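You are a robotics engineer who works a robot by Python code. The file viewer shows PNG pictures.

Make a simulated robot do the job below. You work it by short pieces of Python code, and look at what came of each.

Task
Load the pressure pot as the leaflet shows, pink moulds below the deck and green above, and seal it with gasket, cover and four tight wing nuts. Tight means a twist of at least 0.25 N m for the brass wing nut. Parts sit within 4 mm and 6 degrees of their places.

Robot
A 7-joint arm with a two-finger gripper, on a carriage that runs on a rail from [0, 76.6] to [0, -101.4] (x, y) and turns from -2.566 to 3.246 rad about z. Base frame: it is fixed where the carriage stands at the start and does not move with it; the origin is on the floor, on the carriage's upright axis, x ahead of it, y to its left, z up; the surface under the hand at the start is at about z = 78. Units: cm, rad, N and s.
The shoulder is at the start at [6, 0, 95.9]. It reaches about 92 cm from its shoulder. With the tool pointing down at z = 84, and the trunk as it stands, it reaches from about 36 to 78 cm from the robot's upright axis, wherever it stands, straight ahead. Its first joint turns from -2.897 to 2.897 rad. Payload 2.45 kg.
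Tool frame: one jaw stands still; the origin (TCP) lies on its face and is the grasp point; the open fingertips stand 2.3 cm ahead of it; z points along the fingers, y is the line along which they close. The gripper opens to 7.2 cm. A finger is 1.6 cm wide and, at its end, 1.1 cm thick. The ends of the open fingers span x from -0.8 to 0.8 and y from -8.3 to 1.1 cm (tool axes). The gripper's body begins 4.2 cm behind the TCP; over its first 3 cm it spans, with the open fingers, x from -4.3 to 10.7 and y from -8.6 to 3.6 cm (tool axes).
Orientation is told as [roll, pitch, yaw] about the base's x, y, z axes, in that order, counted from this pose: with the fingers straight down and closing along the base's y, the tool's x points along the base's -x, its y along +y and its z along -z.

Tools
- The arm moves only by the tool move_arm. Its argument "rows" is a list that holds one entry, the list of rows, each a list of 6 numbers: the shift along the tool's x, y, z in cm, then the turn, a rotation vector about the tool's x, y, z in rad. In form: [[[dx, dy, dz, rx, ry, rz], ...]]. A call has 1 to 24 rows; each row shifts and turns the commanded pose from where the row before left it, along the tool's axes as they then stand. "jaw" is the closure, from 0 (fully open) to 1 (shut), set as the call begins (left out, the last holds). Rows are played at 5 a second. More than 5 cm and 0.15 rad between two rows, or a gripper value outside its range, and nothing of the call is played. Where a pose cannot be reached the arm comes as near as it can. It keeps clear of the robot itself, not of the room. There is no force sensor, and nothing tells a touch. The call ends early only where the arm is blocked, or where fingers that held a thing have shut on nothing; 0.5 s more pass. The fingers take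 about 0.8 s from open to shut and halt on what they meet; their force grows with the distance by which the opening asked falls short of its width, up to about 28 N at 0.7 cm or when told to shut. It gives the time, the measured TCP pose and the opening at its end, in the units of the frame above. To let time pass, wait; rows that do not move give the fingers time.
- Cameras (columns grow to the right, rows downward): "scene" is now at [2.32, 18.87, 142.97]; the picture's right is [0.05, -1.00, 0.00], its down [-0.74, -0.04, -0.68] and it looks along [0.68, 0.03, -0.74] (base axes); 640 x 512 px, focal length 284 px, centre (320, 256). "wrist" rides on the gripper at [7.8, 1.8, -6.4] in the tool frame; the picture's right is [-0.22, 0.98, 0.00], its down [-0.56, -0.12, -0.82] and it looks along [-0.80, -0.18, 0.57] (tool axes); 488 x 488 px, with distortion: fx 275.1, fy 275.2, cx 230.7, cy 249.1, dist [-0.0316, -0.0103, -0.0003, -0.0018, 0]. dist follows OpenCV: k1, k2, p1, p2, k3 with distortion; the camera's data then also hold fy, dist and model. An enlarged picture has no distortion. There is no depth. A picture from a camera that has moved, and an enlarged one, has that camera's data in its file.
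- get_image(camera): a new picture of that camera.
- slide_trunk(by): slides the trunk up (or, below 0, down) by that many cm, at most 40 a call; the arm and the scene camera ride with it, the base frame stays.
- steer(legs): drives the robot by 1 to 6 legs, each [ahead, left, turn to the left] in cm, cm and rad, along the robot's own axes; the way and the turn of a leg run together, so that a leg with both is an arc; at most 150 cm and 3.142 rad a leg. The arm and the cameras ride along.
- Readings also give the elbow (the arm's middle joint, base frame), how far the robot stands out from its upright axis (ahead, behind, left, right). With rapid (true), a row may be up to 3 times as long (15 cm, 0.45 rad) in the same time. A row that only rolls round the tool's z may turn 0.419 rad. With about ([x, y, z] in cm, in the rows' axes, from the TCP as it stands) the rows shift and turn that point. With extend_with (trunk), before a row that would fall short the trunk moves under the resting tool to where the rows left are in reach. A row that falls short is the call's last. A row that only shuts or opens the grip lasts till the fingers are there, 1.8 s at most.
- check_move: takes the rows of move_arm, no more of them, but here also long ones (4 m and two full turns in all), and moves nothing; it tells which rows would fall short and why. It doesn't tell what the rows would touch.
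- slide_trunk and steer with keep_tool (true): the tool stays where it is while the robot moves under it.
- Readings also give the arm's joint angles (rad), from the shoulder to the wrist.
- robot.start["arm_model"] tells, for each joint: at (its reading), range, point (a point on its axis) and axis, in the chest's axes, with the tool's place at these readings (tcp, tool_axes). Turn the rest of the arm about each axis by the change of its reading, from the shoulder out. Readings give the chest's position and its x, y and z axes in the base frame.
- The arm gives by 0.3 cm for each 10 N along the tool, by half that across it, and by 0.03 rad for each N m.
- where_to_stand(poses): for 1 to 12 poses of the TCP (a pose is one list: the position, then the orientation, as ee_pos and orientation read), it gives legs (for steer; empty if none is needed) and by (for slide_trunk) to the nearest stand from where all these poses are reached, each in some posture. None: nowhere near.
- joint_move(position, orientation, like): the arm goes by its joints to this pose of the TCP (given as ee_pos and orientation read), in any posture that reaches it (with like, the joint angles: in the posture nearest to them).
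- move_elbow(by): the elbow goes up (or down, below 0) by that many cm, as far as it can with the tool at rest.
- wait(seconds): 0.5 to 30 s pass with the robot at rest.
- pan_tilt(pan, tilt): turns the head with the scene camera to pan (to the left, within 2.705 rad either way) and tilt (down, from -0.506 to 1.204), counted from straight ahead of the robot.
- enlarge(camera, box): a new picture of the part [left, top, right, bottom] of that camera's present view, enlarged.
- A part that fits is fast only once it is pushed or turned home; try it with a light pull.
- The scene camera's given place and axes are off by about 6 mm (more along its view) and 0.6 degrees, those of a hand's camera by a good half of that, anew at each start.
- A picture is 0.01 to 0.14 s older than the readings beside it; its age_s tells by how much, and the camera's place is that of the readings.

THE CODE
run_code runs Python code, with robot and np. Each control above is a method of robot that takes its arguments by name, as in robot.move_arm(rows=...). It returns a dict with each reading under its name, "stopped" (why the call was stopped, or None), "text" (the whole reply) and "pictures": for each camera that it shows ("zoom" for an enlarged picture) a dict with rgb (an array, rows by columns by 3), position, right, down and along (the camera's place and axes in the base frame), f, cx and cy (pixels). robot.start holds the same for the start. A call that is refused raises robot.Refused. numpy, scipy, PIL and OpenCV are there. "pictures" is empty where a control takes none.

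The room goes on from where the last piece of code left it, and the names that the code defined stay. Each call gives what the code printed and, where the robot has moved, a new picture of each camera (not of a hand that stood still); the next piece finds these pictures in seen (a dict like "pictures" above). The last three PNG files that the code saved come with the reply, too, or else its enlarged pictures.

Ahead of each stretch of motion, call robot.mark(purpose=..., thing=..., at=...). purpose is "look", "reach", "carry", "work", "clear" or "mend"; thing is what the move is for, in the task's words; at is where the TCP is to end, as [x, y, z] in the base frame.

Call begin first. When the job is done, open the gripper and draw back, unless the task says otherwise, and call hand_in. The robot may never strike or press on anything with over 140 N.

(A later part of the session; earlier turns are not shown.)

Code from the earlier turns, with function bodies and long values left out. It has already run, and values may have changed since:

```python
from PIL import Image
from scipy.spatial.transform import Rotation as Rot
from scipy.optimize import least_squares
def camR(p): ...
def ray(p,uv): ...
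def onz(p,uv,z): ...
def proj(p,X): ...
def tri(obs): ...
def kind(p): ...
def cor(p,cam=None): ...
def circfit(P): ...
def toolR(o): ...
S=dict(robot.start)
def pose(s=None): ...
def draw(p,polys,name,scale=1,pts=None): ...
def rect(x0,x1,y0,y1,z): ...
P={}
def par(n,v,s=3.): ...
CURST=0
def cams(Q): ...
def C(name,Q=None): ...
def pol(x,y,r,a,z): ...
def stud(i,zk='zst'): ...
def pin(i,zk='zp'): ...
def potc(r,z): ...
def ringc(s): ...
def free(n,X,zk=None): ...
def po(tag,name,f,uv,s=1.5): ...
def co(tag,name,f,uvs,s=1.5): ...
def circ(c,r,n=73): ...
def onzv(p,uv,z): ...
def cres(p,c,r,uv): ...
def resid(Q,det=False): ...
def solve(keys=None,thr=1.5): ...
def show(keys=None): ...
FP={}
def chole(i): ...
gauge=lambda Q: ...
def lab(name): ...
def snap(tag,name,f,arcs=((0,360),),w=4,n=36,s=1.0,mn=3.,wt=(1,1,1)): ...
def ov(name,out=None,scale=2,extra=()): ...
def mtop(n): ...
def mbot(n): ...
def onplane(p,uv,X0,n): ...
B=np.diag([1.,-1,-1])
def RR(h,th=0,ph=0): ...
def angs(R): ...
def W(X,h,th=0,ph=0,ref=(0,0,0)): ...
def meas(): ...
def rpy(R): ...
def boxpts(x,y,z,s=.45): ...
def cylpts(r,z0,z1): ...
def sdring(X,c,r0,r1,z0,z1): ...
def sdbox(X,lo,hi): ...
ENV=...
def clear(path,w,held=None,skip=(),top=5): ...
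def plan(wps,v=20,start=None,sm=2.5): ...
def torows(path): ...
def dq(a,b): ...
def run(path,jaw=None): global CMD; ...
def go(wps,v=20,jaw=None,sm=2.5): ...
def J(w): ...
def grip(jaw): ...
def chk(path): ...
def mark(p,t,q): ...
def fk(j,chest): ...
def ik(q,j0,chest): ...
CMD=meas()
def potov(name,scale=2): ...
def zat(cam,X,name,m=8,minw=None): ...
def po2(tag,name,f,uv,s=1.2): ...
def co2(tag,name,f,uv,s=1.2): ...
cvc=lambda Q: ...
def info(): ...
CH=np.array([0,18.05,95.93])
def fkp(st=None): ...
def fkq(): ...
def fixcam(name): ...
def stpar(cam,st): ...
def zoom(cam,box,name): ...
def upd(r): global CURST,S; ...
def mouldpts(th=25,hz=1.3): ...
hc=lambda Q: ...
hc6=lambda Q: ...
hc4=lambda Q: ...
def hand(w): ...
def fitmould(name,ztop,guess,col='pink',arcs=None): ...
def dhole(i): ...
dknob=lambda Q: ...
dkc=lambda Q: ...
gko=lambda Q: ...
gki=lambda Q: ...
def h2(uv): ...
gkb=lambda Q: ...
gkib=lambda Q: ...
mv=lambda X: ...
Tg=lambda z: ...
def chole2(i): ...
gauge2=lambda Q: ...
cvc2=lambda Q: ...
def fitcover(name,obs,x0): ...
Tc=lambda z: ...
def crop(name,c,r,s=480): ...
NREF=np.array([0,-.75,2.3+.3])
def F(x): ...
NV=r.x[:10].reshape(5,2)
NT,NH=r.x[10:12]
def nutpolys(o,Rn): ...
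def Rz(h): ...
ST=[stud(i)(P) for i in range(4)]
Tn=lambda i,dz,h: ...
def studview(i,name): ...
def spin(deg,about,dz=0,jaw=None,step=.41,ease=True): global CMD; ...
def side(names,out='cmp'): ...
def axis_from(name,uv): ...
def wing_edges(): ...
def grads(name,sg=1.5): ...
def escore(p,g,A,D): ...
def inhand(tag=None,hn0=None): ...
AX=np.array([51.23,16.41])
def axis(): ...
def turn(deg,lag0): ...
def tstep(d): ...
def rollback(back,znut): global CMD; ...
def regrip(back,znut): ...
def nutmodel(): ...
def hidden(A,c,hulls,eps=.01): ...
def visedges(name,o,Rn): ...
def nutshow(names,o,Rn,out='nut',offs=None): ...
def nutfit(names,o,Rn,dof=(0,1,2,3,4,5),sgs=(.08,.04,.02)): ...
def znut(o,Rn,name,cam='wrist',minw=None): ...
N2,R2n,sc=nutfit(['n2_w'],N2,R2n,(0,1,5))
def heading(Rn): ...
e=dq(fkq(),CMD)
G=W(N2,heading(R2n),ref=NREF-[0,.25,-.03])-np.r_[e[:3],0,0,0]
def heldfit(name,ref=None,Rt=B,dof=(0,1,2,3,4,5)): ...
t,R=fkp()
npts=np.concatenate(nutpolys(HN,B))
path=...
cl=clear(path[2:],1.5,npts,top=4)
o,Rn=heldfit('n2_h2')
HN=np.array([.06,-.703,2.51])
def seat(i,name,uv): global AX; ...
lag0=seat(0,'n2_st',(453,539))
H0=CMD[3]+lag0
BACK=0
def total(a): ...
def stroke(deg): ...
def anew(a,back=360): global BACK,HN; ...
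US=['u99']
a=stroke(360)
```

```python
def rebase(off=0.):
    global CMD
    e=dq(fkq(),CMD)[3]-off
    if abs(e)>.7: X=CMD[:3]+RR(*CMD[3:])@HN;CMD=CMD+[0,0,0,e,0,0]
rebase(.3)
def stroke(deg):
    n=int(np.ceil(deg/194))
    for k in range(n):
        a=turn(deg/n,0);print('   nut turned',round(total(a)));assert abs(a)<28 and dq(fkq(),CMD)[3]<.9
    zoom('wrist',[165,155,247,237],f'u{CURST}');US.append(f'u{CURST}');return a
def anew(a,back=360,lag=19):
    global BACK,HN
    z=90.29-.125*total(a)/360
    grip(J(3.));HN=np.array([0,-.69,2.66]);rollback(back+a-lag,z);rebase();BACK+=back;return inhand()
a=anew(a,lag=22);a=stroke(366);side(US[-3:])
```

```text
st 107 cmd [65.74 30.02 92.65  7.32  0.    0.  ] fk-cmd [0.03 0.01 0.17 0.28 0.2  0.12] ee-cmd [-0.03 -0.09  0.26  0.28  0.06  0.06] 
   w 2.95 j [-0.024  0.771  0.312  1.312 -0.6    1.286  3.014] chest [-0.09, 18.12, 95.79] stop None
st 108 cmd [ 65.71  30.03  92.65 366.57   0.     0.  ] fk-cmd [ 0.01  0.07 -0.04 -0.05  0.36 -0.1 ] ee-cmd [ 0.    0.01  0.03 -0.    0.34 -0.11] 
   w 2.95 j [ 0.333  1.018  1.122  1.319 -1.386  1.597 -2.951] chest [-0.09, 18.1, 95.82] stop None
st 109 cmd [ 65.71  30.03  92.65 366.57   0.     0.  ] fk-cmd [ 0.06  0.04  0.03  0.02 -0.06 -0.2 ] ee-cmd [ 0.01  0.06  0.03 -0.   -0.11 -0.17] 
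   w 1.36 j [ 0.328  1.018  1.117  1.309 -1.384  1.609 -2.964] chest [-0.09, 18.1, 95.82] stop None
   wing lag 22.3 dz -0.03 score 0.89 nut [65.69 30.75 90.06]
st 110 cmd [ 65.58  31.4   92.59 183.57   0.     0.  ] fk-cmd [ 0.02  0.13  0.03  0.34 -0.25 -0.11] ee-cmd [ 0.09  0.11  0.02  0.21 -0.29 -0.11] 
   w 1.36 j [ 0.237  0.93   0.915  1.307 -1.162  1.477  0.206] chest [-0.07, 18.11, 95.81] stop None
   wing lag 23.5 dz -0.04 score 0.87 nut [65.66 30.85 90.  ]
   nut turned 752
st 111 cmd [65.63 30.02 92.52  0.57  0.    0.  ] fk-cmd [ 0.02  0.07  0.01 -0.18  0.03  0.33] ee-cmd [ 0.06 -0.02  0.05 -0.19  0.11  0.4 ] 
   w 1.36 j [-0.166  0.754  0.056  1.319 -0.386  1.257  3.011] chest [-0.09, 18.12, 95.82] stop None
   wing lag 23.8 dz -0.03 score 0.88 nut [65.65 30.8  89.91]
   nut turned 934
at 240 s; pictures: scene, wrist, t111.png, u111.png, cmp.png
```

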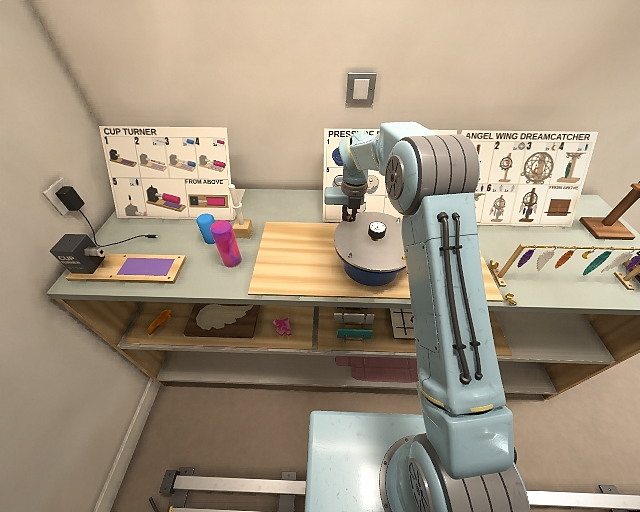

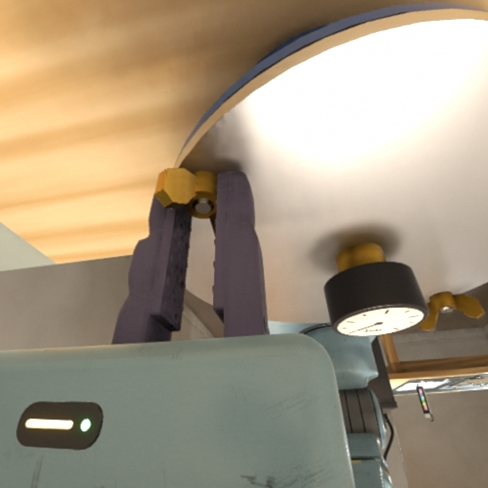

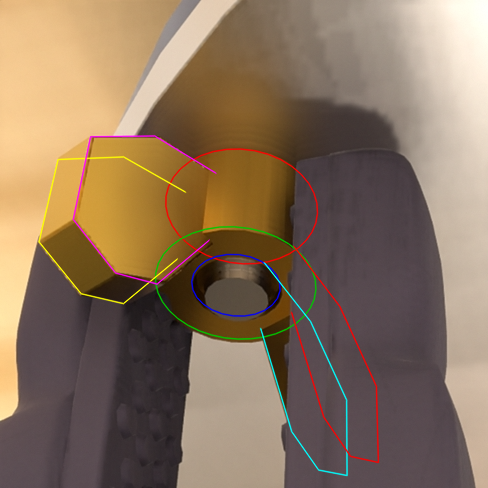

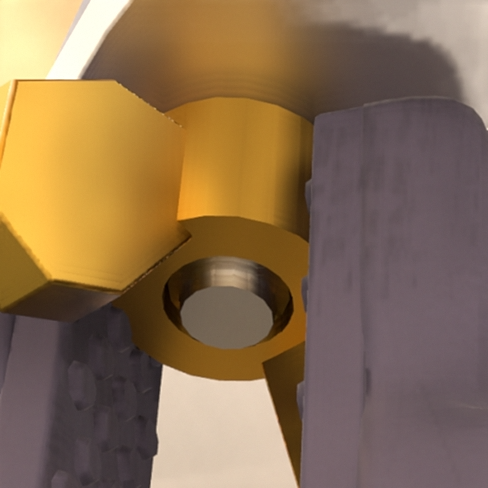

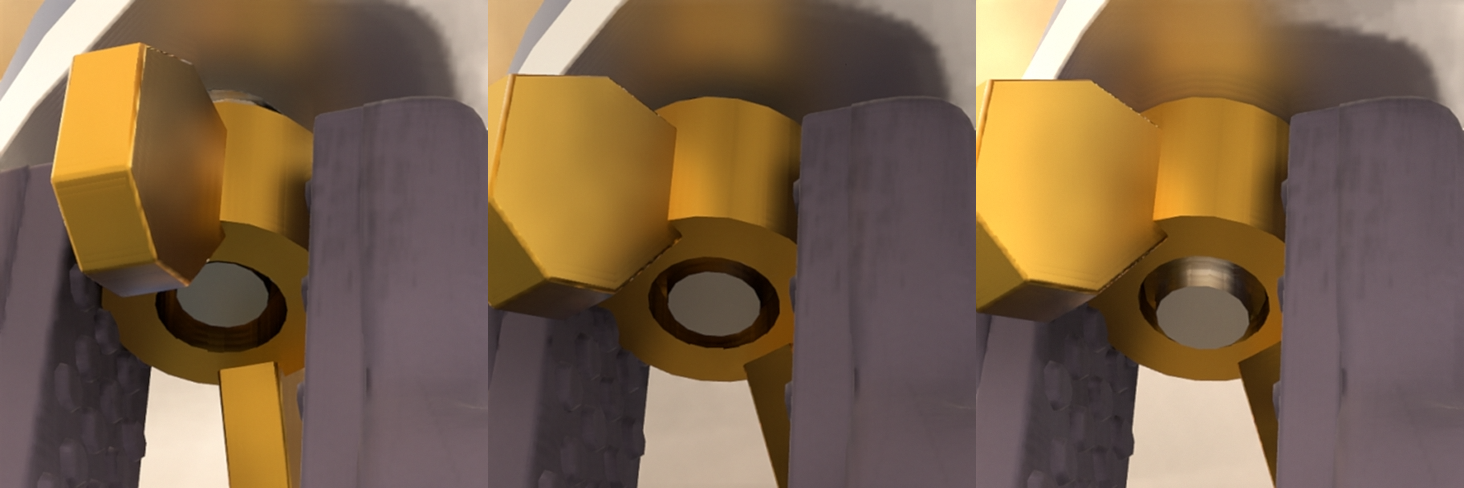

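```python
a=anew(a,lag=22);a=stroke(360)
a=anew(a,back=180,lag=-12)
a=turn(1440-total(a),0);print('nut turned',total(a));zoom('wrist',[165,155,247,237],f'u{CURST}');US.append(f'u{CURST}');side(US[-2:]+['u80'])
```

```text
st 112 cmd [65.63 30.02 92.52  0.57  0.    0.  ] fk-cmd [ 0.07 -0.06  0.16 -0.18  0.16  0.31] ee-cmd [ 0.06 -0.05  0.2  -0.19  0.11  0.4 ] 
   w 2.97 j [-0.164  0.752  0.056  1.318 -0.387  1.258  3.009] chest [-0.09, 18.12, 95.82] stop None
st 113 cmd [ 65.65  30.02  92.53 362.32   0.     0.  ] fk-cmd [0.01 0.08 0.16 0.03 0.21 0.16] ee-cmd [ 0.02  0.05  0.14 -0.05  0.17  0.17] 
   w 2.97 j [ 0.323  0.998  1.084  1.319 -1.337  1.571 -2.887] chest [0.01, 18.03, 95.95] stop None
st 114 cmd [ 65.65  30.02  92.53 362.32   0.     0.  ] fk-cmd [-0.    0.13  0.16 -0.04  0.23  0.05] ee-cmd [ 0.01  0.1   0.12 -0.11  0.23  0.  ] 
   w 1.34 j [ 0.321  0.997  1.082  1.319 -1.337  1.571 -2.885] chest [0.01, 18.02, 95.94] stop None
   wing lag 22.4 dz 0.15 score 0.91 nut [65.64 30.84 89.88]
st 115 cmd [ 65.6   31.4   92.46 182.32   0.     0.  ] fk-cmd [ 0.1  -0.06  0.24  0.15 -0.58 -0.16] ee-cmd [ 0.21  0.01  0.21  0.09 -0.34 -0.17] 
   w 1.34 j [ 0.18   0.874  0.766  1.309 -1.011  1.401  0.183] chest [0.08, 18.06, 95.81] stop None
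   wing lag 23.6 dz 0.09 score 0.89 nut [65.75 30.66 89.95]
   nut turned 1113
st 116 cmd [65.65 30.02 92.4   2.32  0.    0.  ] fk-cmd [-0.   -0.01  0.1  -0.11 -0.18  0.05] ee-cmd [ 0.05  0.11  0.11 -0.11 -0.11  0.11] 
   w 1.34 j [-0.166  0.756  0.056  1.316 -0.393  1.264  2.979] chest [0.05, 18.06, 95.82] stop None
   wing lag 23.9 dz 0.10 score 0.85 nut [65.62 30.7  89.74]
   nut turned 1293
st 117 cmd [65.65 30.02 92.4   2.32  0.    0.  ] fk-cmd [ 0.08  0.12  0.19 -0.07 -0.1   0.07] ee-cmd [ 0.03 -0.03  0.19 -0.22 -0.11  0.  ] 
   w 2.98 j [-0.168  0.757  0.056  1.311 -0.394  1.267  2.979] chest [0.05, 18.04, 95.83] stop None
st 118 cmd [ 65.19  31.29  92.4  218.21   0.     0.  ] fk-cmd [ 0.04  0.17 -0.    0.17 -0.08 -0.07] ee-cmd [ 0.03  0.04  0.04  0.12 -0.11  0.  ] 
   w 2.98 j [ 0.141  0.845  0.679  1.326 -0.923  1.363 -0.468] chest [0.05, 18.04, 95.85] stop None
st 119 cmd [ 65.19  31.29  92.4  218.21   0.     0.  ] fk-cmd [ 0.09  0.14  0.02  0.25 -0.12  0.05] ee-cmd [ 0.12  0.    0.06  0.12 -0.11  0.  ] 
   w 1.42 j [ 0.141  0.845  0.679  1.325 -0.925  1.363 -0.469] chest [0.06, 18.04, 95.85] stop None
   wing lag -12.5 dz 0.02 score 0.91 nut [65.71 30.89 89.74]
st 120 cmd [66.27 30.53 92.35 71.24  0.    0.  ] fk-cmd [ 0.09 -0.01 -0.04  0.07  0.02 -0.2 ] ee-cmd [ 0.02  0.02 -0.    0.07  0.06 -0.34] 
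   w 1.47 j [-0.099  0.782  0.192  1.283 -0.511  1.281  1.848] chest [-0.03, 18.16, 95.94] stop None
   wing lag -8.8 dz -0.02 score 0.98 nut [65.71 30.74 89.66]
nut turned 1436.3369750976562
at 265 s; pictures: scene, wrist, t120.png, u120.png, cmp.png
```

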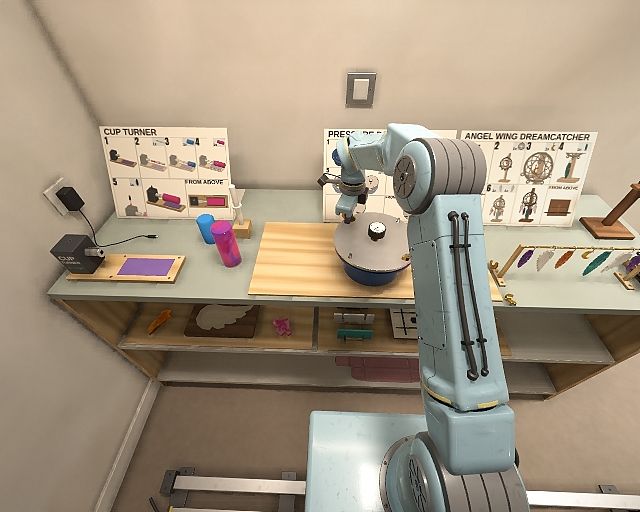

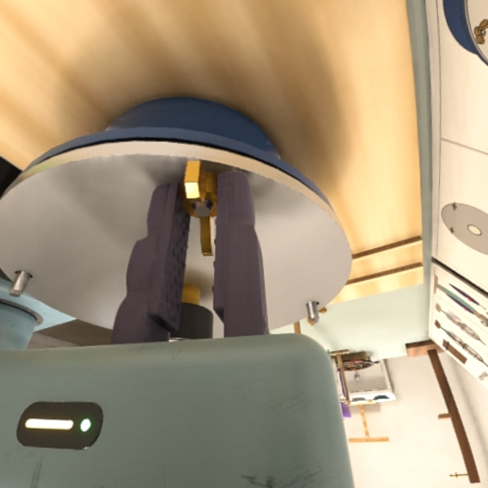

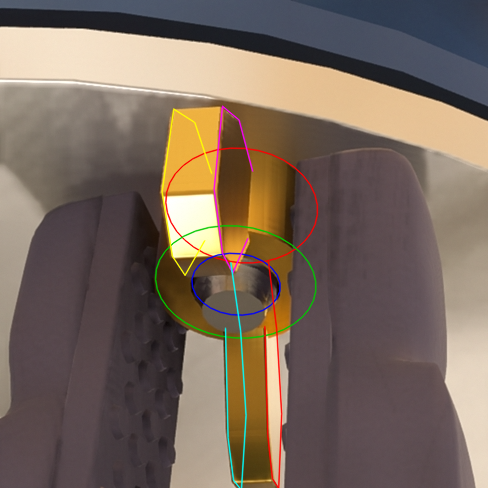

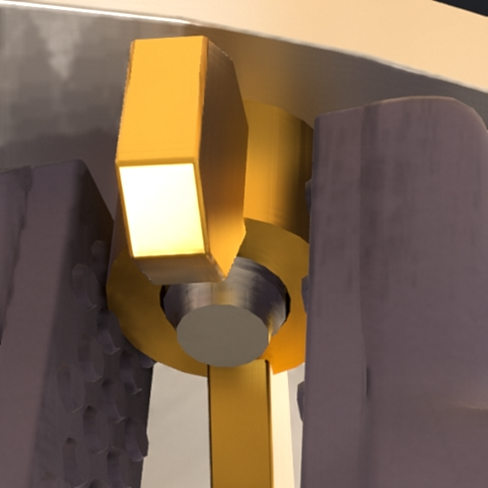

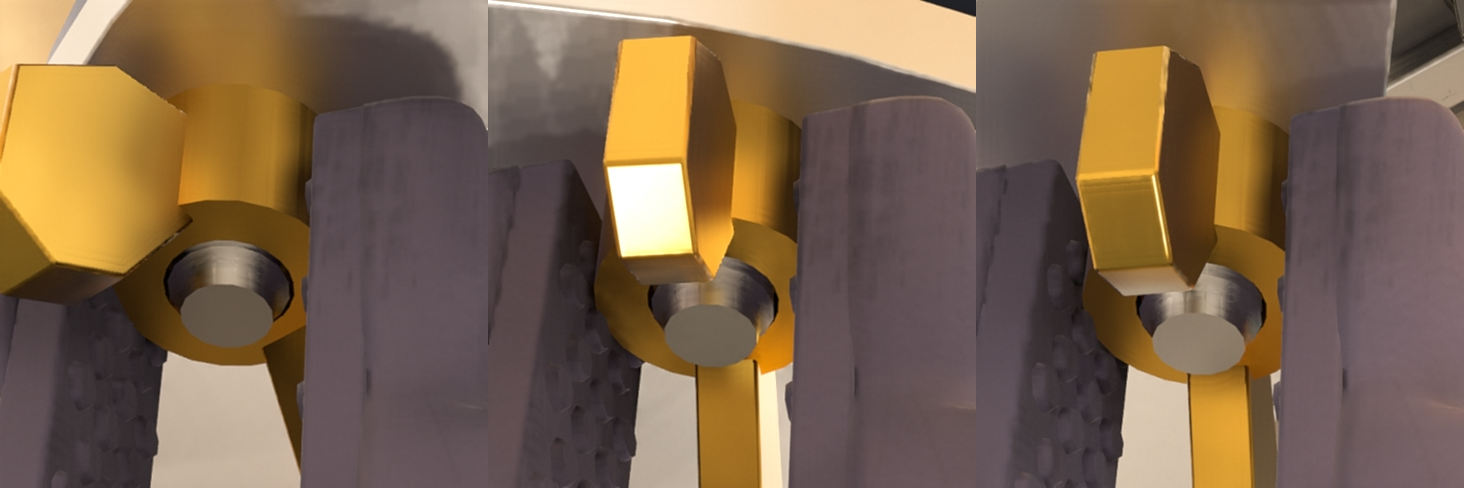

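```python
def tighten(a,first=None):
    e0=dq(fkq(),CMD)[3]
    d=first or (1466-total(a)+30-a)
    for k in range(6):
        a,e=tstep(d);print('   total',round(total(a)-e,1))
        if e-e0>.95 or S['width']>1.6: break
        d=10 if e-e0<.55 else 5
    return a,e
a,e=tighten(a)
```

```text
st 121 cmd [65.65 30.06 92.35  2.74  0.    0.  ] fk-cmd [ 0.08  0.05  0.09  0.89  0.2  -0.1 ] ee-cmd [ 0.14  0.03  0.19  0.79 -0.   -0.06] 
   w 1.47 j [-0.251  0.757 -0.091  1.318 -0.279  1.255  2.882] chest [0.02, 18.0, 95.97] stop None
   wing lag 33.4 dz -0.03 score 0.83 nut [65.69 30.79 89.81]
   nut heading 37.0  give 0.89 deg (ee 0.79)
   total 1461.7
st 122 cmd [65.59 30.06 92.35 -2.26  0.    0.  ] fk-cmd [ 0.07 -0.01  0.05  1.    0.13 -0.13] ee-cmd [ 0.08 -0.03  0.19  1.02  0.11 -0.17] 
   w 1.47 j [-0.316  0.763 -0.208  1.321 -0.19   1.262  2.901] chest [0.02, 18.0, 95.96] stop None
   wing lag 34.4 dz -0.02 score 0.81 nut [65.68 30.73 89.76]
   nut heading 33.2  give 1.00 deg (ee 1.02)
   total 1465.6
st 123 cmd [65.53 30.06 92.35 -7.26  0.    0.  ] fk-cmd [ 0.02  0.09  0.05  1.23  0.09 -0.11] ee-cmd [-0.06 -0.02  0.02  1.27  0.11 -0.11] 
   w 1.47 j [-0.368  0.77  -0.298  1.325 -0.122  1.271  2.934] chest [0.03, 18.0, 95.97] stop None
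   wing lag 35.5 dz -0.01 score 0.77 nut [65.62 30.83 89.74]
   nut heading 29.4  give 1.23 deg (ee 1.27)
   total 1469.3
at 269 s; pictures: scene, wrist, t121.png, t122.png, t123.png
```

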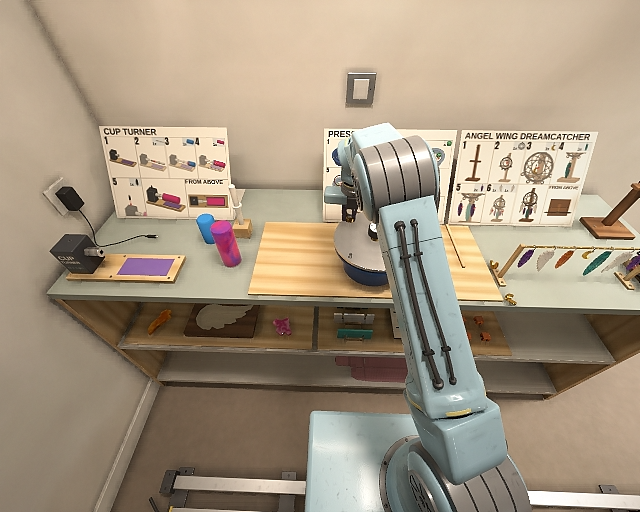

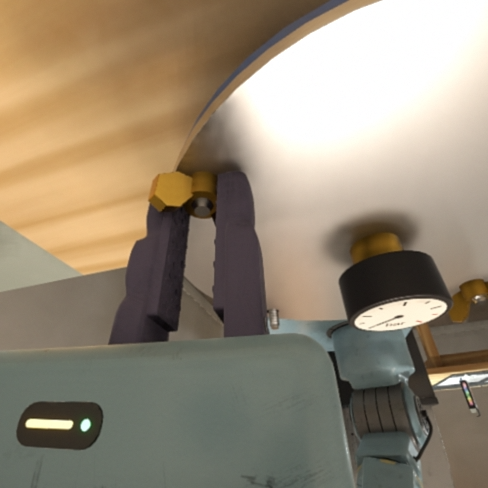

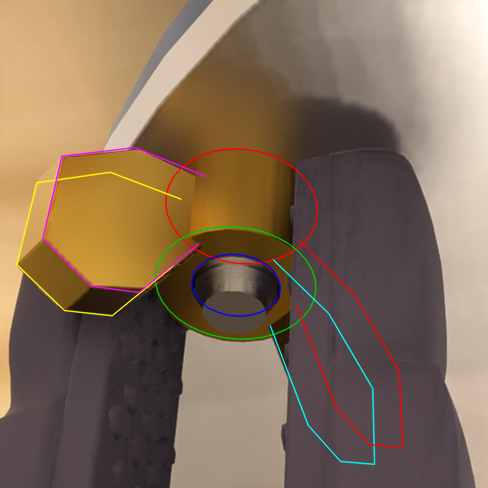

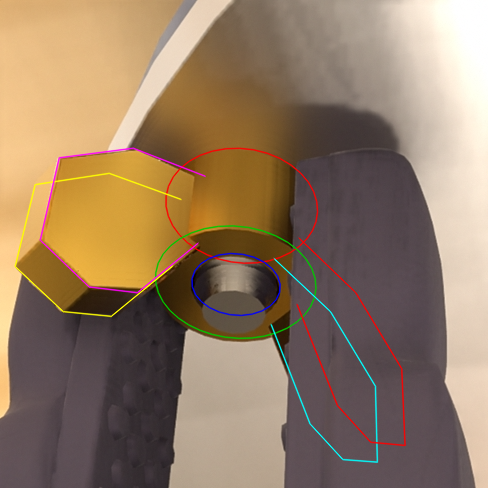

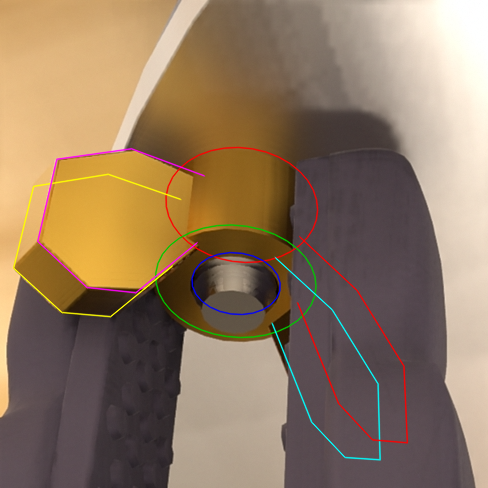

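```python
def letgo():
    h1=fkq()[3];m1=meas()[3]
    mark('clear','wing nut',CMD+[0,0,5,0,0,0]);grip(J(3.2))
    print('spring-back deg',dq([0,0,0,h1,0,0],fkq())[3],dq([0,0,0,m1,0,0],meas())[3],'Nm',np.radians(dq([0,0,0,h1,0,0],fkq())[3])/.03)
letgo()
ENV['nutB']=lambda X:sdring(X,ST[0],0,2.1,89.7,92.05)
def ptfit(obs,o,Rn):
    def un(x): return o+x[:3],Rot.from_rotvec(x[3:]).as_matrix()@Rn
    cs={n:C(n) for n,_,_ in obs}
    def F(x):
        oo,R_=un(x);return np.concatenate([proj(cs[n],oo+R_@np.array(X))[0]-u for n,X,u in obs])
    r=least_squares(F,np.zeros(6),loss='soft_l1');return (*un(r.x),np.abs(r.fun).max())
Ry=lambda a:Rot.from_euler('y',a,degrees=True).as_matrix();Rx=lambda a:Rot.from_euler('x',a,degrees=True).as_matrix()
V=lambda k,s,sd=0:[s*NV[k,0],sd*NT/2,NV[k,1]]
o3,R3,e=ptfit([('n23_w59',[0,0,NH],(133,329)),('n23_w59',V(1,1,1),(231,364)),('n23_w59',V(0,-1,1),(45,327)),('n23_w59',V(1,-1,1),(55,371)),('n3_w95',V(1,1,1),(345,171)),('n3_w95',V(2,1,1),(333,194)),('n3_w95',V(0,1,1),(296,119)),('lying_w',[0,0,NH],(275,402)),('lying_s',V(1,-1),(304,131)),('lying_s',V(0,-1),(304,157))],np.array([58.5,-13,79.]),Ry(30))
print(o3,R3,e)
V3=['n23_w59','n3_w95','lying_w','lying_s','nuts_s2','p1_s8']
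o3,R3,sc=nutfit(V3,o3,R3);print(o3,R3,sc);nutshow(V3,o3,R3,'nut3')
o4,R4,e=ptfit([('n4_w95',[0,0,0],(282,160)),('lying_w',[0,0,0],(30,66)),('lying_s',[0,0,0],(336,399)),('n4_w95',V(0,-1,1),(81,217)),('n4_w95',V(1,-1,1),(85,264)),('lying_s',V(0,-1,1),(374,442)),('lying_s',V(1,-1,1),(404,449)),('lying_s',V(0,1,1),(369,367)),('lying_s',V(1,1,1),(397,374))],np.array([46.5,-12.5,79.]),Rx(90))
print(o4,R4,e)
V4=['n4_w95','lying_w','lying_s','nuts_s2']
o4,R4,sc=nutfit(V4,o4,R4);print(o4,R4,sc);nutshow(V4,o4,R4,'nut4')
for o,Rn in((o3,R3),(o4,R4)): print(np.concatenate(nutpolys(o,Rn)).min(0),np.concatenate(nutpolys(o,Rn)).max(0))
```

```text
st 124 cmd [65.53 30.06 92.35 -7.26  0.    0.  ] fk-cmd [ 0.12  0.03  0.21  0.2   0.25 -0.13] ee-cmd [ 0.02 -0.01  0.17  0.24  0.17 -0.11] 
   w 3.18 j [-0.37   0.77  -0.304  1.321 -0.12   1.274  2.948] chest [0.02, 18.0, 95.97] stop None
spring-back deg 1.0268342548459373 1.0313240312354424 Nm 0.5973879539774715
[ 58.38  -13.108  78.506] [[ 0.82   0.043  0.57 ]
 [-0.077  0.996  0.036]
 [-0.567 -0.073  0.821]] 4.445326567587131
[ 58.274 -13.033  78.567] [[ 0.786  0.048  0.616]
 [-0.064  0.998  0.004]
 [-0.615 -0.043  0.787]] 0.7908273676835549
[ 47.888 -12.414  78.786] [[ 0.913  0.284 -0.294]
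 [-0.277 -0.101 -0.956]
 [-0.301  0.954 -0.013]] 6.6424041506345475
[ 47.805 -12.392  78.704] [[ 0.931  0.24  -0.274]
 [-0.267 -0.063 -0.962]
 [-0.248  0.969  0.006]] 0.7138460310577082
[ 57.305 -13.801  78.013] [ 61.182 -12.26   81.473]
[ 45.266 -15.003  77.937] [ 49.479 -12.182  79.478]
at 270 s; pictures: scene, wrist, nut3.png, nut4.png
```

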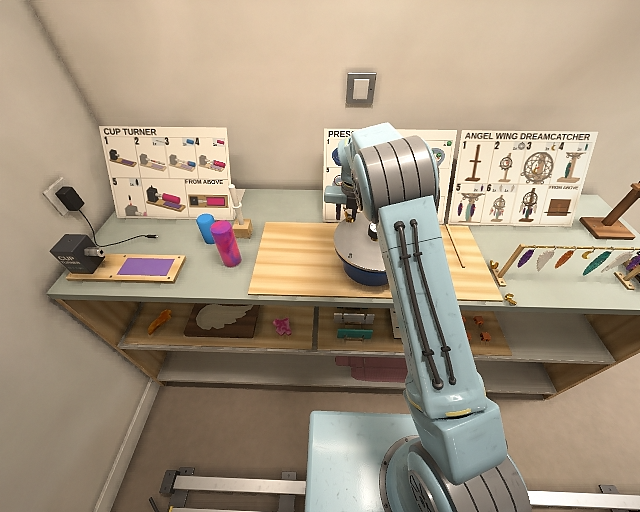

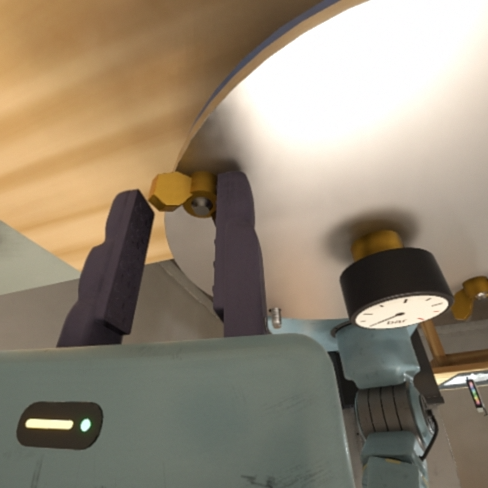

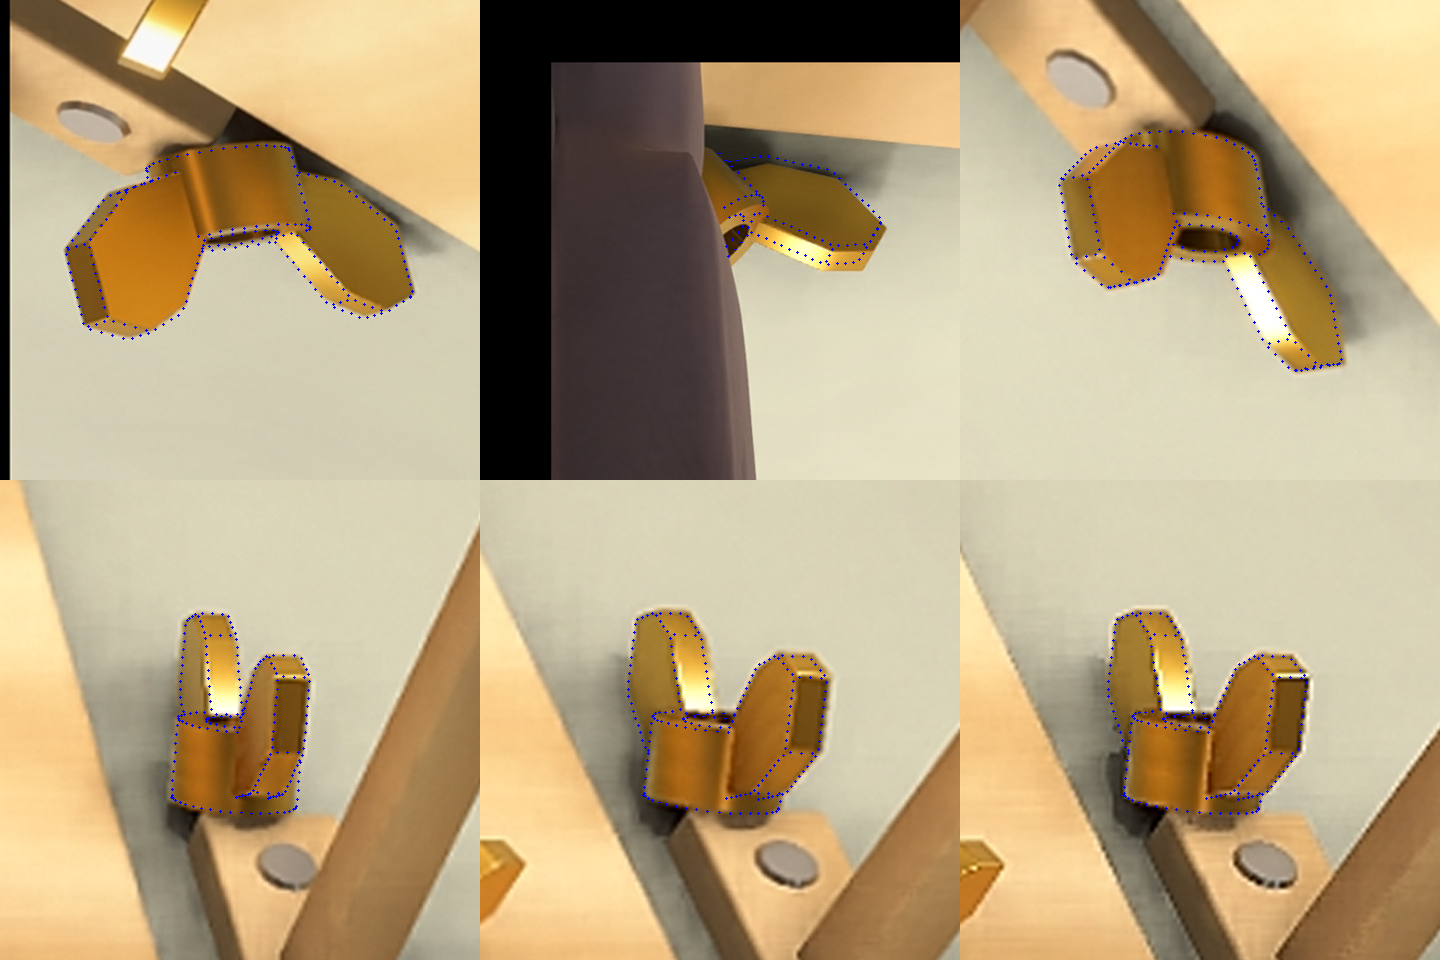

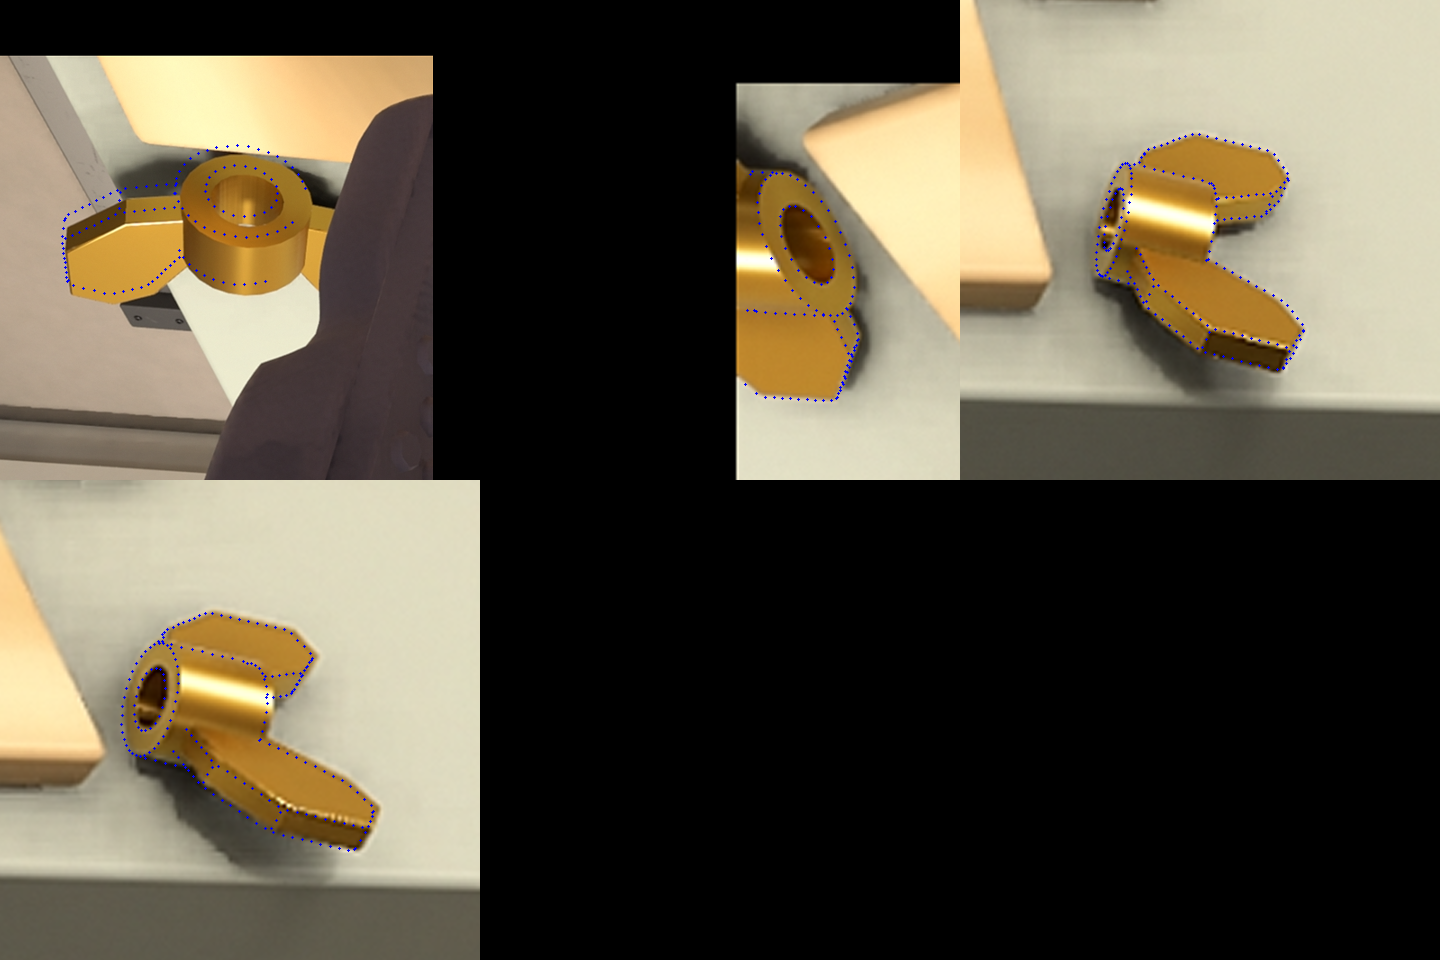

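```python
ZT=77.95
print('table edge',[onz(C('lying_s'),u,ZT) for u in[(200,463),(450,470)]],'board',FP['boardNR'](P),FP['boardFR'](P))
print('foot',[onz(C('lying_s'),u,78.85) for u in[(273,180),(318,180),(306,304),(359,306)]],'post',[onz(C('lying_s'),u,78.85) for u in[(302,229),(306,247),(333,248)]],[onz(C('deck_s'),u,91.6) for u in[(568,147),(586,147),(573,162),(591,162)]])
ENV['board']=lambda X:sdbox(X,(46.8,-11.25,70),(77,58.5,P['zb']))
ENV['table']=lambda X:sdbox(X,(45.3,-100,70),(100,100,ZT))
ENV['foot']=lambda X:sdbox(X,(51.8,-14.5,70),(58.1,-12.4,78.85))
_hand2=hand
def hand(w):
    H=_hand2(w);H['brk']=np.concatenate([np.array([3.4,.8,-8.6])+f*np.array([5.5,1.3,1.2])+boxpts((-.6,.6),(-.6,.6),(-.6,.6),1.2) for f in np.linspace(0,1,8)]);return H
def toolfor(Rn_tool): return angs(Rn_tool)
Rg=R3@Rz(180)@B;ag=angs(Rg);print(ag)
WREF=np.array([-1.3,-.2,2.3+1.2])
G3=W(o3,*ag,ref=WREF-[0,.15,0]);print(G3)
j=np.array(S['joint angles'])
for q in(G3+[0,0,12,0,0,0],G3+[0,0,3.5,0,0,0],G3): 
    jj,e=ik(q,np.array([.4,1.1,0,.7,-.3,2,-.5]),CH);print(jj,e)
ay=np.r_[RR(*CMD[3:])[:,1],0,0,0]
pa=plan([CMD+.3*ay+[0,0,.3,4,0,0],CMD+.3*ay+[0,0,4,6,0,0],CMD+[0,-3,7,25,0,0],W((60,-3,95),150,25,ref=WREF)],[4,14,20,22])
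pb=plan([W((58.5,-9.5,89),ag[0],ag[1],ag[2],ref=WREF),G3+[0,.4,3,0,0,0]],[16,10],start=pa[-1])
print(len(pa),len(pb));print(clear(pa[4:],3.2,top=3));print(clear(np.r_[pb,[G3]],3.2,top=8));chk(np.r_[pa,pb,[G3]])
```

```text
table edge [array([45.52 , -7.361, 77.95 ]), array([ 45.52 , -15.892,  77.95 ])] board [ 46.747 -11.1    78.935] [ 76.954 -11.209  78.935]
foot [array([ 57.702, -12.37 ,  78.85 ]), array([ 57.758, -14.07 ,  78.85 ]), array([ 51.845, -12.219,  78.85 ]), array([ 51.817, -14.104,  78.85 ])] post [array([ 55.34, -12.9 ,  78.85]), array([ 54.486, -12.845,  78.85 ]), array([ 54.472, -13.827,  78.85 ])] [array([ 55.666, -13.064,  91.6  ]), array([ 55.694, -13.931,  91.6  ]), array([ 54.646, -13.025,  91.6  ]), array([ 54.673, -13.883,  91.6  ])]
[175.358  37.95    3.104]
[ 59.427 -12.586  82.108 175.358  37.95    3.104]
[ 0.357  1.176 -0.365  0.533 -1.207  2.734 -1.723] 0.08918166410370519
[ 0.367  1.231 -0.261  0.662 -0.946  2.339 -1.333] 0.0220057585380206
[ 0.371  1.273 -0.242  0.675 -0.889  2.247 -1.252] 0.017090747826676723
25 12
[((2.96, 0), ('fix', 'nutB')), ((2.96, 0), ('mov', 'nutB')), ((3.11, 6), ('mov', 'gauge'))]
[((0.28, 11), ('mov', 'stand')), ((0.88, 12), ('fix', 'board')), ((1.1, 12), ('fix', 'foot')), ((1.15, 12), ('cam', 'stand')), ((1.48, 12), ('fix', 'stand')), ((1.77, 12), ('mov', 'foot')), ((1.81, 12), ('fix', 'table')), ((1.99, 12), ('mov', 'table'))]
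37 rows; every row is in reach
at 270 s; pictures: scene, wrist
```

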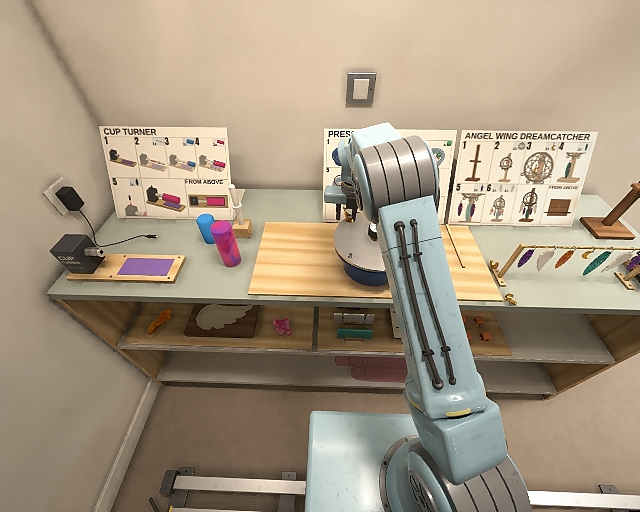

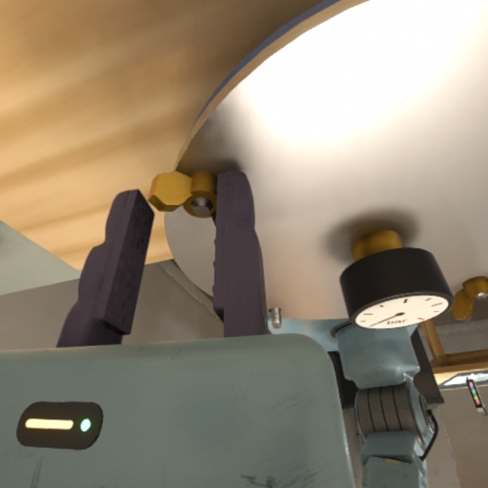

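```python
pb=plan([W((59.3,-9.8,88.5),ag[0],ag[1],ag[2],ref=WREF),G3+[.8,.4,2.8,0,0,0]],[16,10],start=pa[-1])
cl=clear(np.r_[pb,[G3]],2.0,top=5);print(cl);assert cl[0][0][0]>.6
mark('reach','wing nut',G3);run(pa);print(S['elbow']);rebase();assert S['elbow'][2]>105
go([W((59.3,-9.8,88.5),ag[0],ag[1],ag[2],ref=WREF),G3+[.8,.4,2.8,0,0,0]],[16,10],jaw=J(2.0));print(S['elbow'])
znut(o3,R3,'n3_a');o,Rn,sc=nutfit(['n3_a'],o3,R3,(0,1),sgs=(.15,.08,.04));print(o,sc);o,Rn,sc=nutfit(['n3_a'],o,Rn,(0,1,3,4,5));print(o,Rn,sc,angs(Rn@Rz(180)@B));nutshow(['n3_a'],o,Rn)
```

```text
[((0.88, 11), ('fix', 'board')), ((0.93, 11), ('mov', 'stand')), ((1.1, 11), ('fix', 'foot')), ((1.14, 11), ('mov', 'foot')), ((1.15, 11), ('cam', 'stand'))]
st 125 cmd [ 60.36  -2.98  98.72 150.    25.     0.  ] fk-cmd [ 0.08  0.04  0.02  0.26  0.   -0.36] ee-cmd [ 0.13  0.11  0.1   0.21  0.1  -0.4 ] 
   w 3.18 j [ 0.497  0.883  0.264  0.937 -0.88   2.206 -0.541] chest [-0.05, 18.18, 96.03] stop None
[35.89, 2.99, 119.06]
st 126 cmd [ 60.23 -12.19  84.91 175.36  37.95   3.1 ] fk-cmd [ 0.06  0.19  0.09  0.21 -0.14 -0.15] ee-cmd [-0.04  0.2   0.06  0.17 -0.25 -0.12] 
   w 1.92 j [ 0.457  1.26   0.105  0.597 -1.3    2.44  -1.281] chest [-0.06, 18.19, 96.03] stop None
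[41.91, 1.02, 104.78]
[ 58.338 -13.075  78.567] 0.9604615305395854
[ 58.348 -13.079  78.568] [[ 0.785  0.052  0.617]
 [-0.065  0.998 -0.002]
 [-0.616 -0.039  0.787]] 0.9603089649048875 [175.285  37.997   2.804]
at 277 s; pictures: scene, wrist, n3_a.png, nut.png
```

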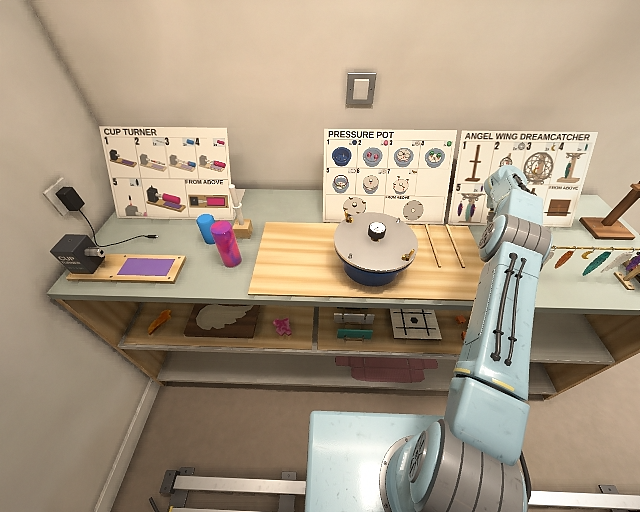

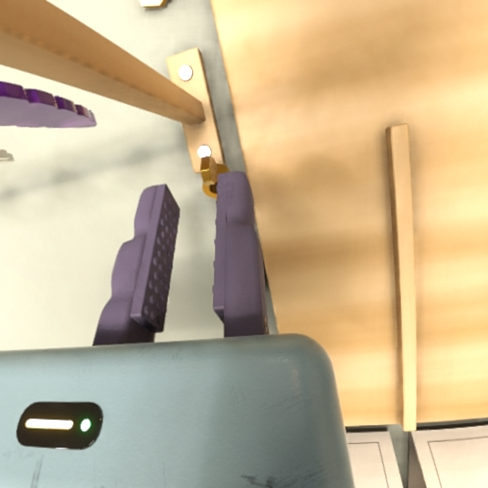

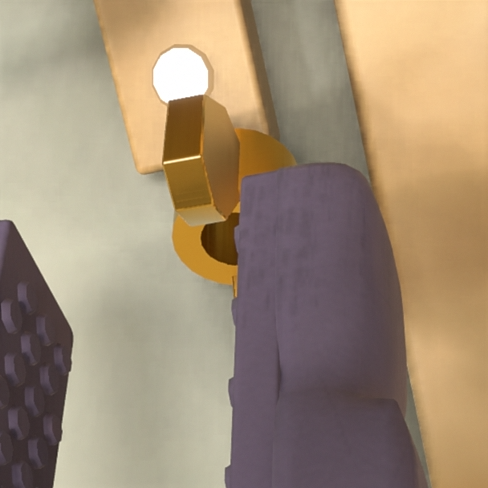

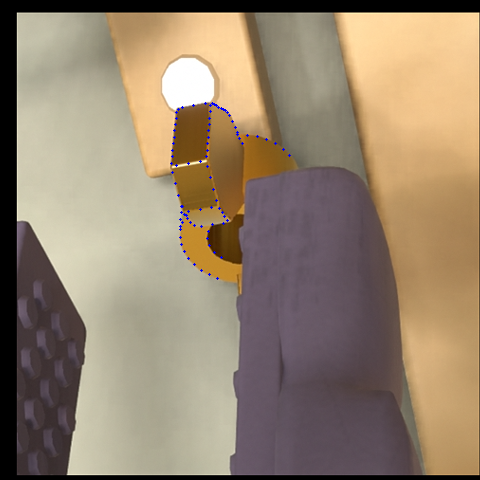

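```python
o3,R3=o,Rn;WREF=np.array([-1.3,-.2,2.3+1.27]);e=dq(fkq(),CMD)
G3=W(o3,*ag,ref=WREF-[0,.05,0])-e*[1,1,.5,1,1,1]
go([G3+[0,.3,0,0,0,0],G3],[4,1.5],sm=1.5)
znut(o3,R3,'n3_b');o,Rn,sc=nutfit(['n3_b'],o3,R3,(0,1),sgs=(.15,.08,.04));t,R=fkp();print(o,sc,R.T@(o-t));nutshow(['n3_b'],o,Rn)
```

```text
st 127 cmd [ 59.48 -12.92  82.12 175.15  38.09   3.25] fk-cmd [-0.04  0.    0.02  0.41 -0.27 -0.28] ee-cmd [-0.04 -0.07  0.07  0.38 -0.39 -0.27] 
   w 1.92 j [ 0.487  1.274  0.143  0.658 -1.246  2.313 -1.171] chest [-0.06, 18.19, 96.03] stop None
[ 58.315 -13.233  78.568] 0.9529050389660381 [-1.33  -0.225  3.514]
at 279 s; pictures: scene, wrist, n3_b.png, nut.png
```

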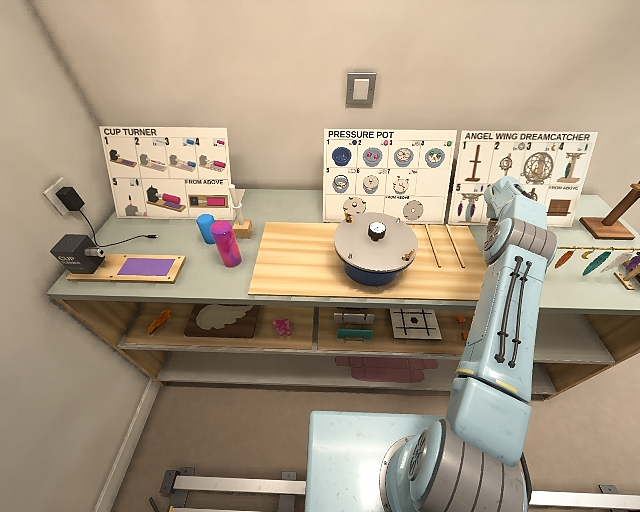

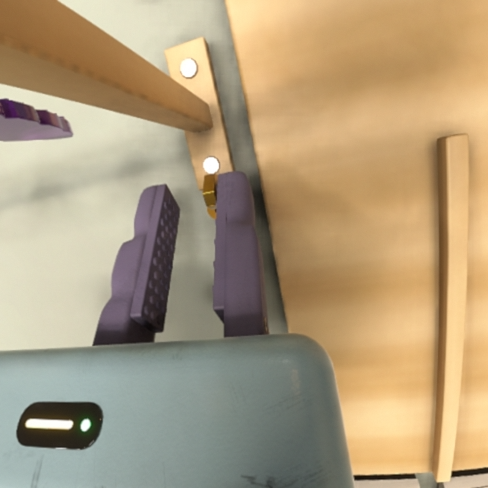

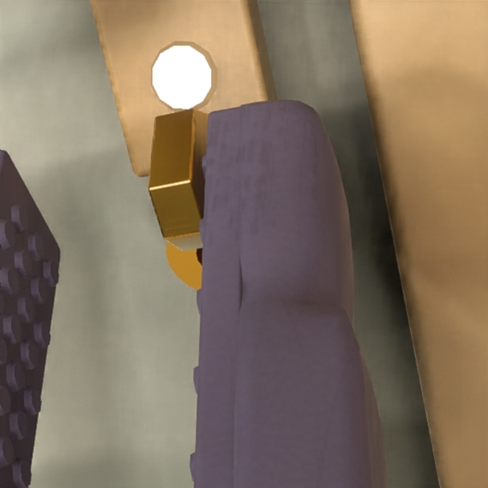

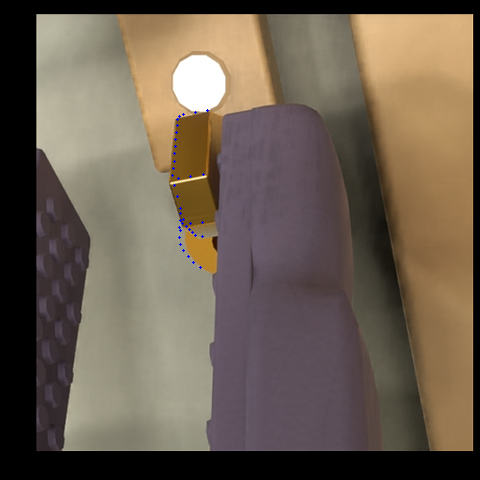

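```python
grip(1);assert .2<S['width']<.5
t,R=fkp();HN=np.array([-1.33,-.17,3.52]);znut(t+R@HN,R@B,'n3_c')
o,Rn,sc=nutfit(['n3_c'],t+R@HN,R@B,(0,1));print(R.T@(o-t),sc);HN=R.T@(o-t)
npts=np.concatenate(nutpolys(HN,B))
path=plan([CMD+[.7,.2,1.5,0,0,0],CMD+[1.2,3.5,9,0,0,0],W((64,6,95),225,8,ref=HN),Tn(3,5,245),Tn(3,2.4,250)],[6,16,20,16,8])
cl=clear(path[2:],.4,npts,top=4);print(cl);chk(path);assert cl[0][0][0]>.5
mark('carry','wing nut',Tn(3,-1,250));run(path)
studview(3,'n3_st');t,R=fkp();znut(t+R@HN,R@B,'n3_d');znut(t+R@HN-[0,0,1.5],R@B,'n3_s','scene',60);nutshow(['n3_c'],fkp(CURST-1)[0]+fkp(CURST-1)[1]@HN,fkp(CURST-1)[1]@B);nutshow(['n3_d','n3_s'],t+R@HN,R@B)
ov('n3_s',extra=nutpolys(t+R@HN,R@B)+[circ(ST[3],.3)],scale=2);studview(3,'n3_st')
Image.fromarray(np.array(Image.open('nut.png'))).save('nut_.png');Image.open('n3_s_o.png').save('n3_s_oo.png')
```

```text
st 128 cmd [ 59.48 -12.92  82.12 175.15  38.09   3.25] fk-cmd [-0.03 -0.   -0.05 -0.06 -0.26 -0.25] ee-cmd [-0.05 -0.09  0.06 -0.13 -0.33 -0.27] 
   w 0.45 j [ 0.487  1.278  0.141  0.651 -1.246  2.32  -1.171] chest [-0.06, 18.19, 96.03] stop None
[-1.343 -0.125  3.507] 0.9482876398669403
[((0.84, 0), ('mov', 'stand')), ((0.91, 0), ('held', 'foot')), ((1.0, 0), ('held', 'table')), ((1.06, 0), ('held', 'board'))]
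19 rows; every row is in reach
st 129 cmd [ 65.1   15.17  97.02 250.     0.     0.  ] fk-cmd [ 0.14 -0.05  0.03  0.09 -0.06 -0.06] ee-cmd [ 0.08 -0.03  0.07  0.02 -0.   -0.06] 
   w 0.45 j [ 0.476  0.794  0.794  1.33  -0.993  1.48  -1.309] chest [-0.04, 18.18, 96.03] stop None
nut [65.81  16.346 93.548] stud [65.675 16.391 91.116]
nut [65.81  16.346 93.548] stud [65.675 16.391 91.116]
at 284 s; pictures: scene, wrist, n3_st_o.png, nut_.png, n3_s_oo.png
```

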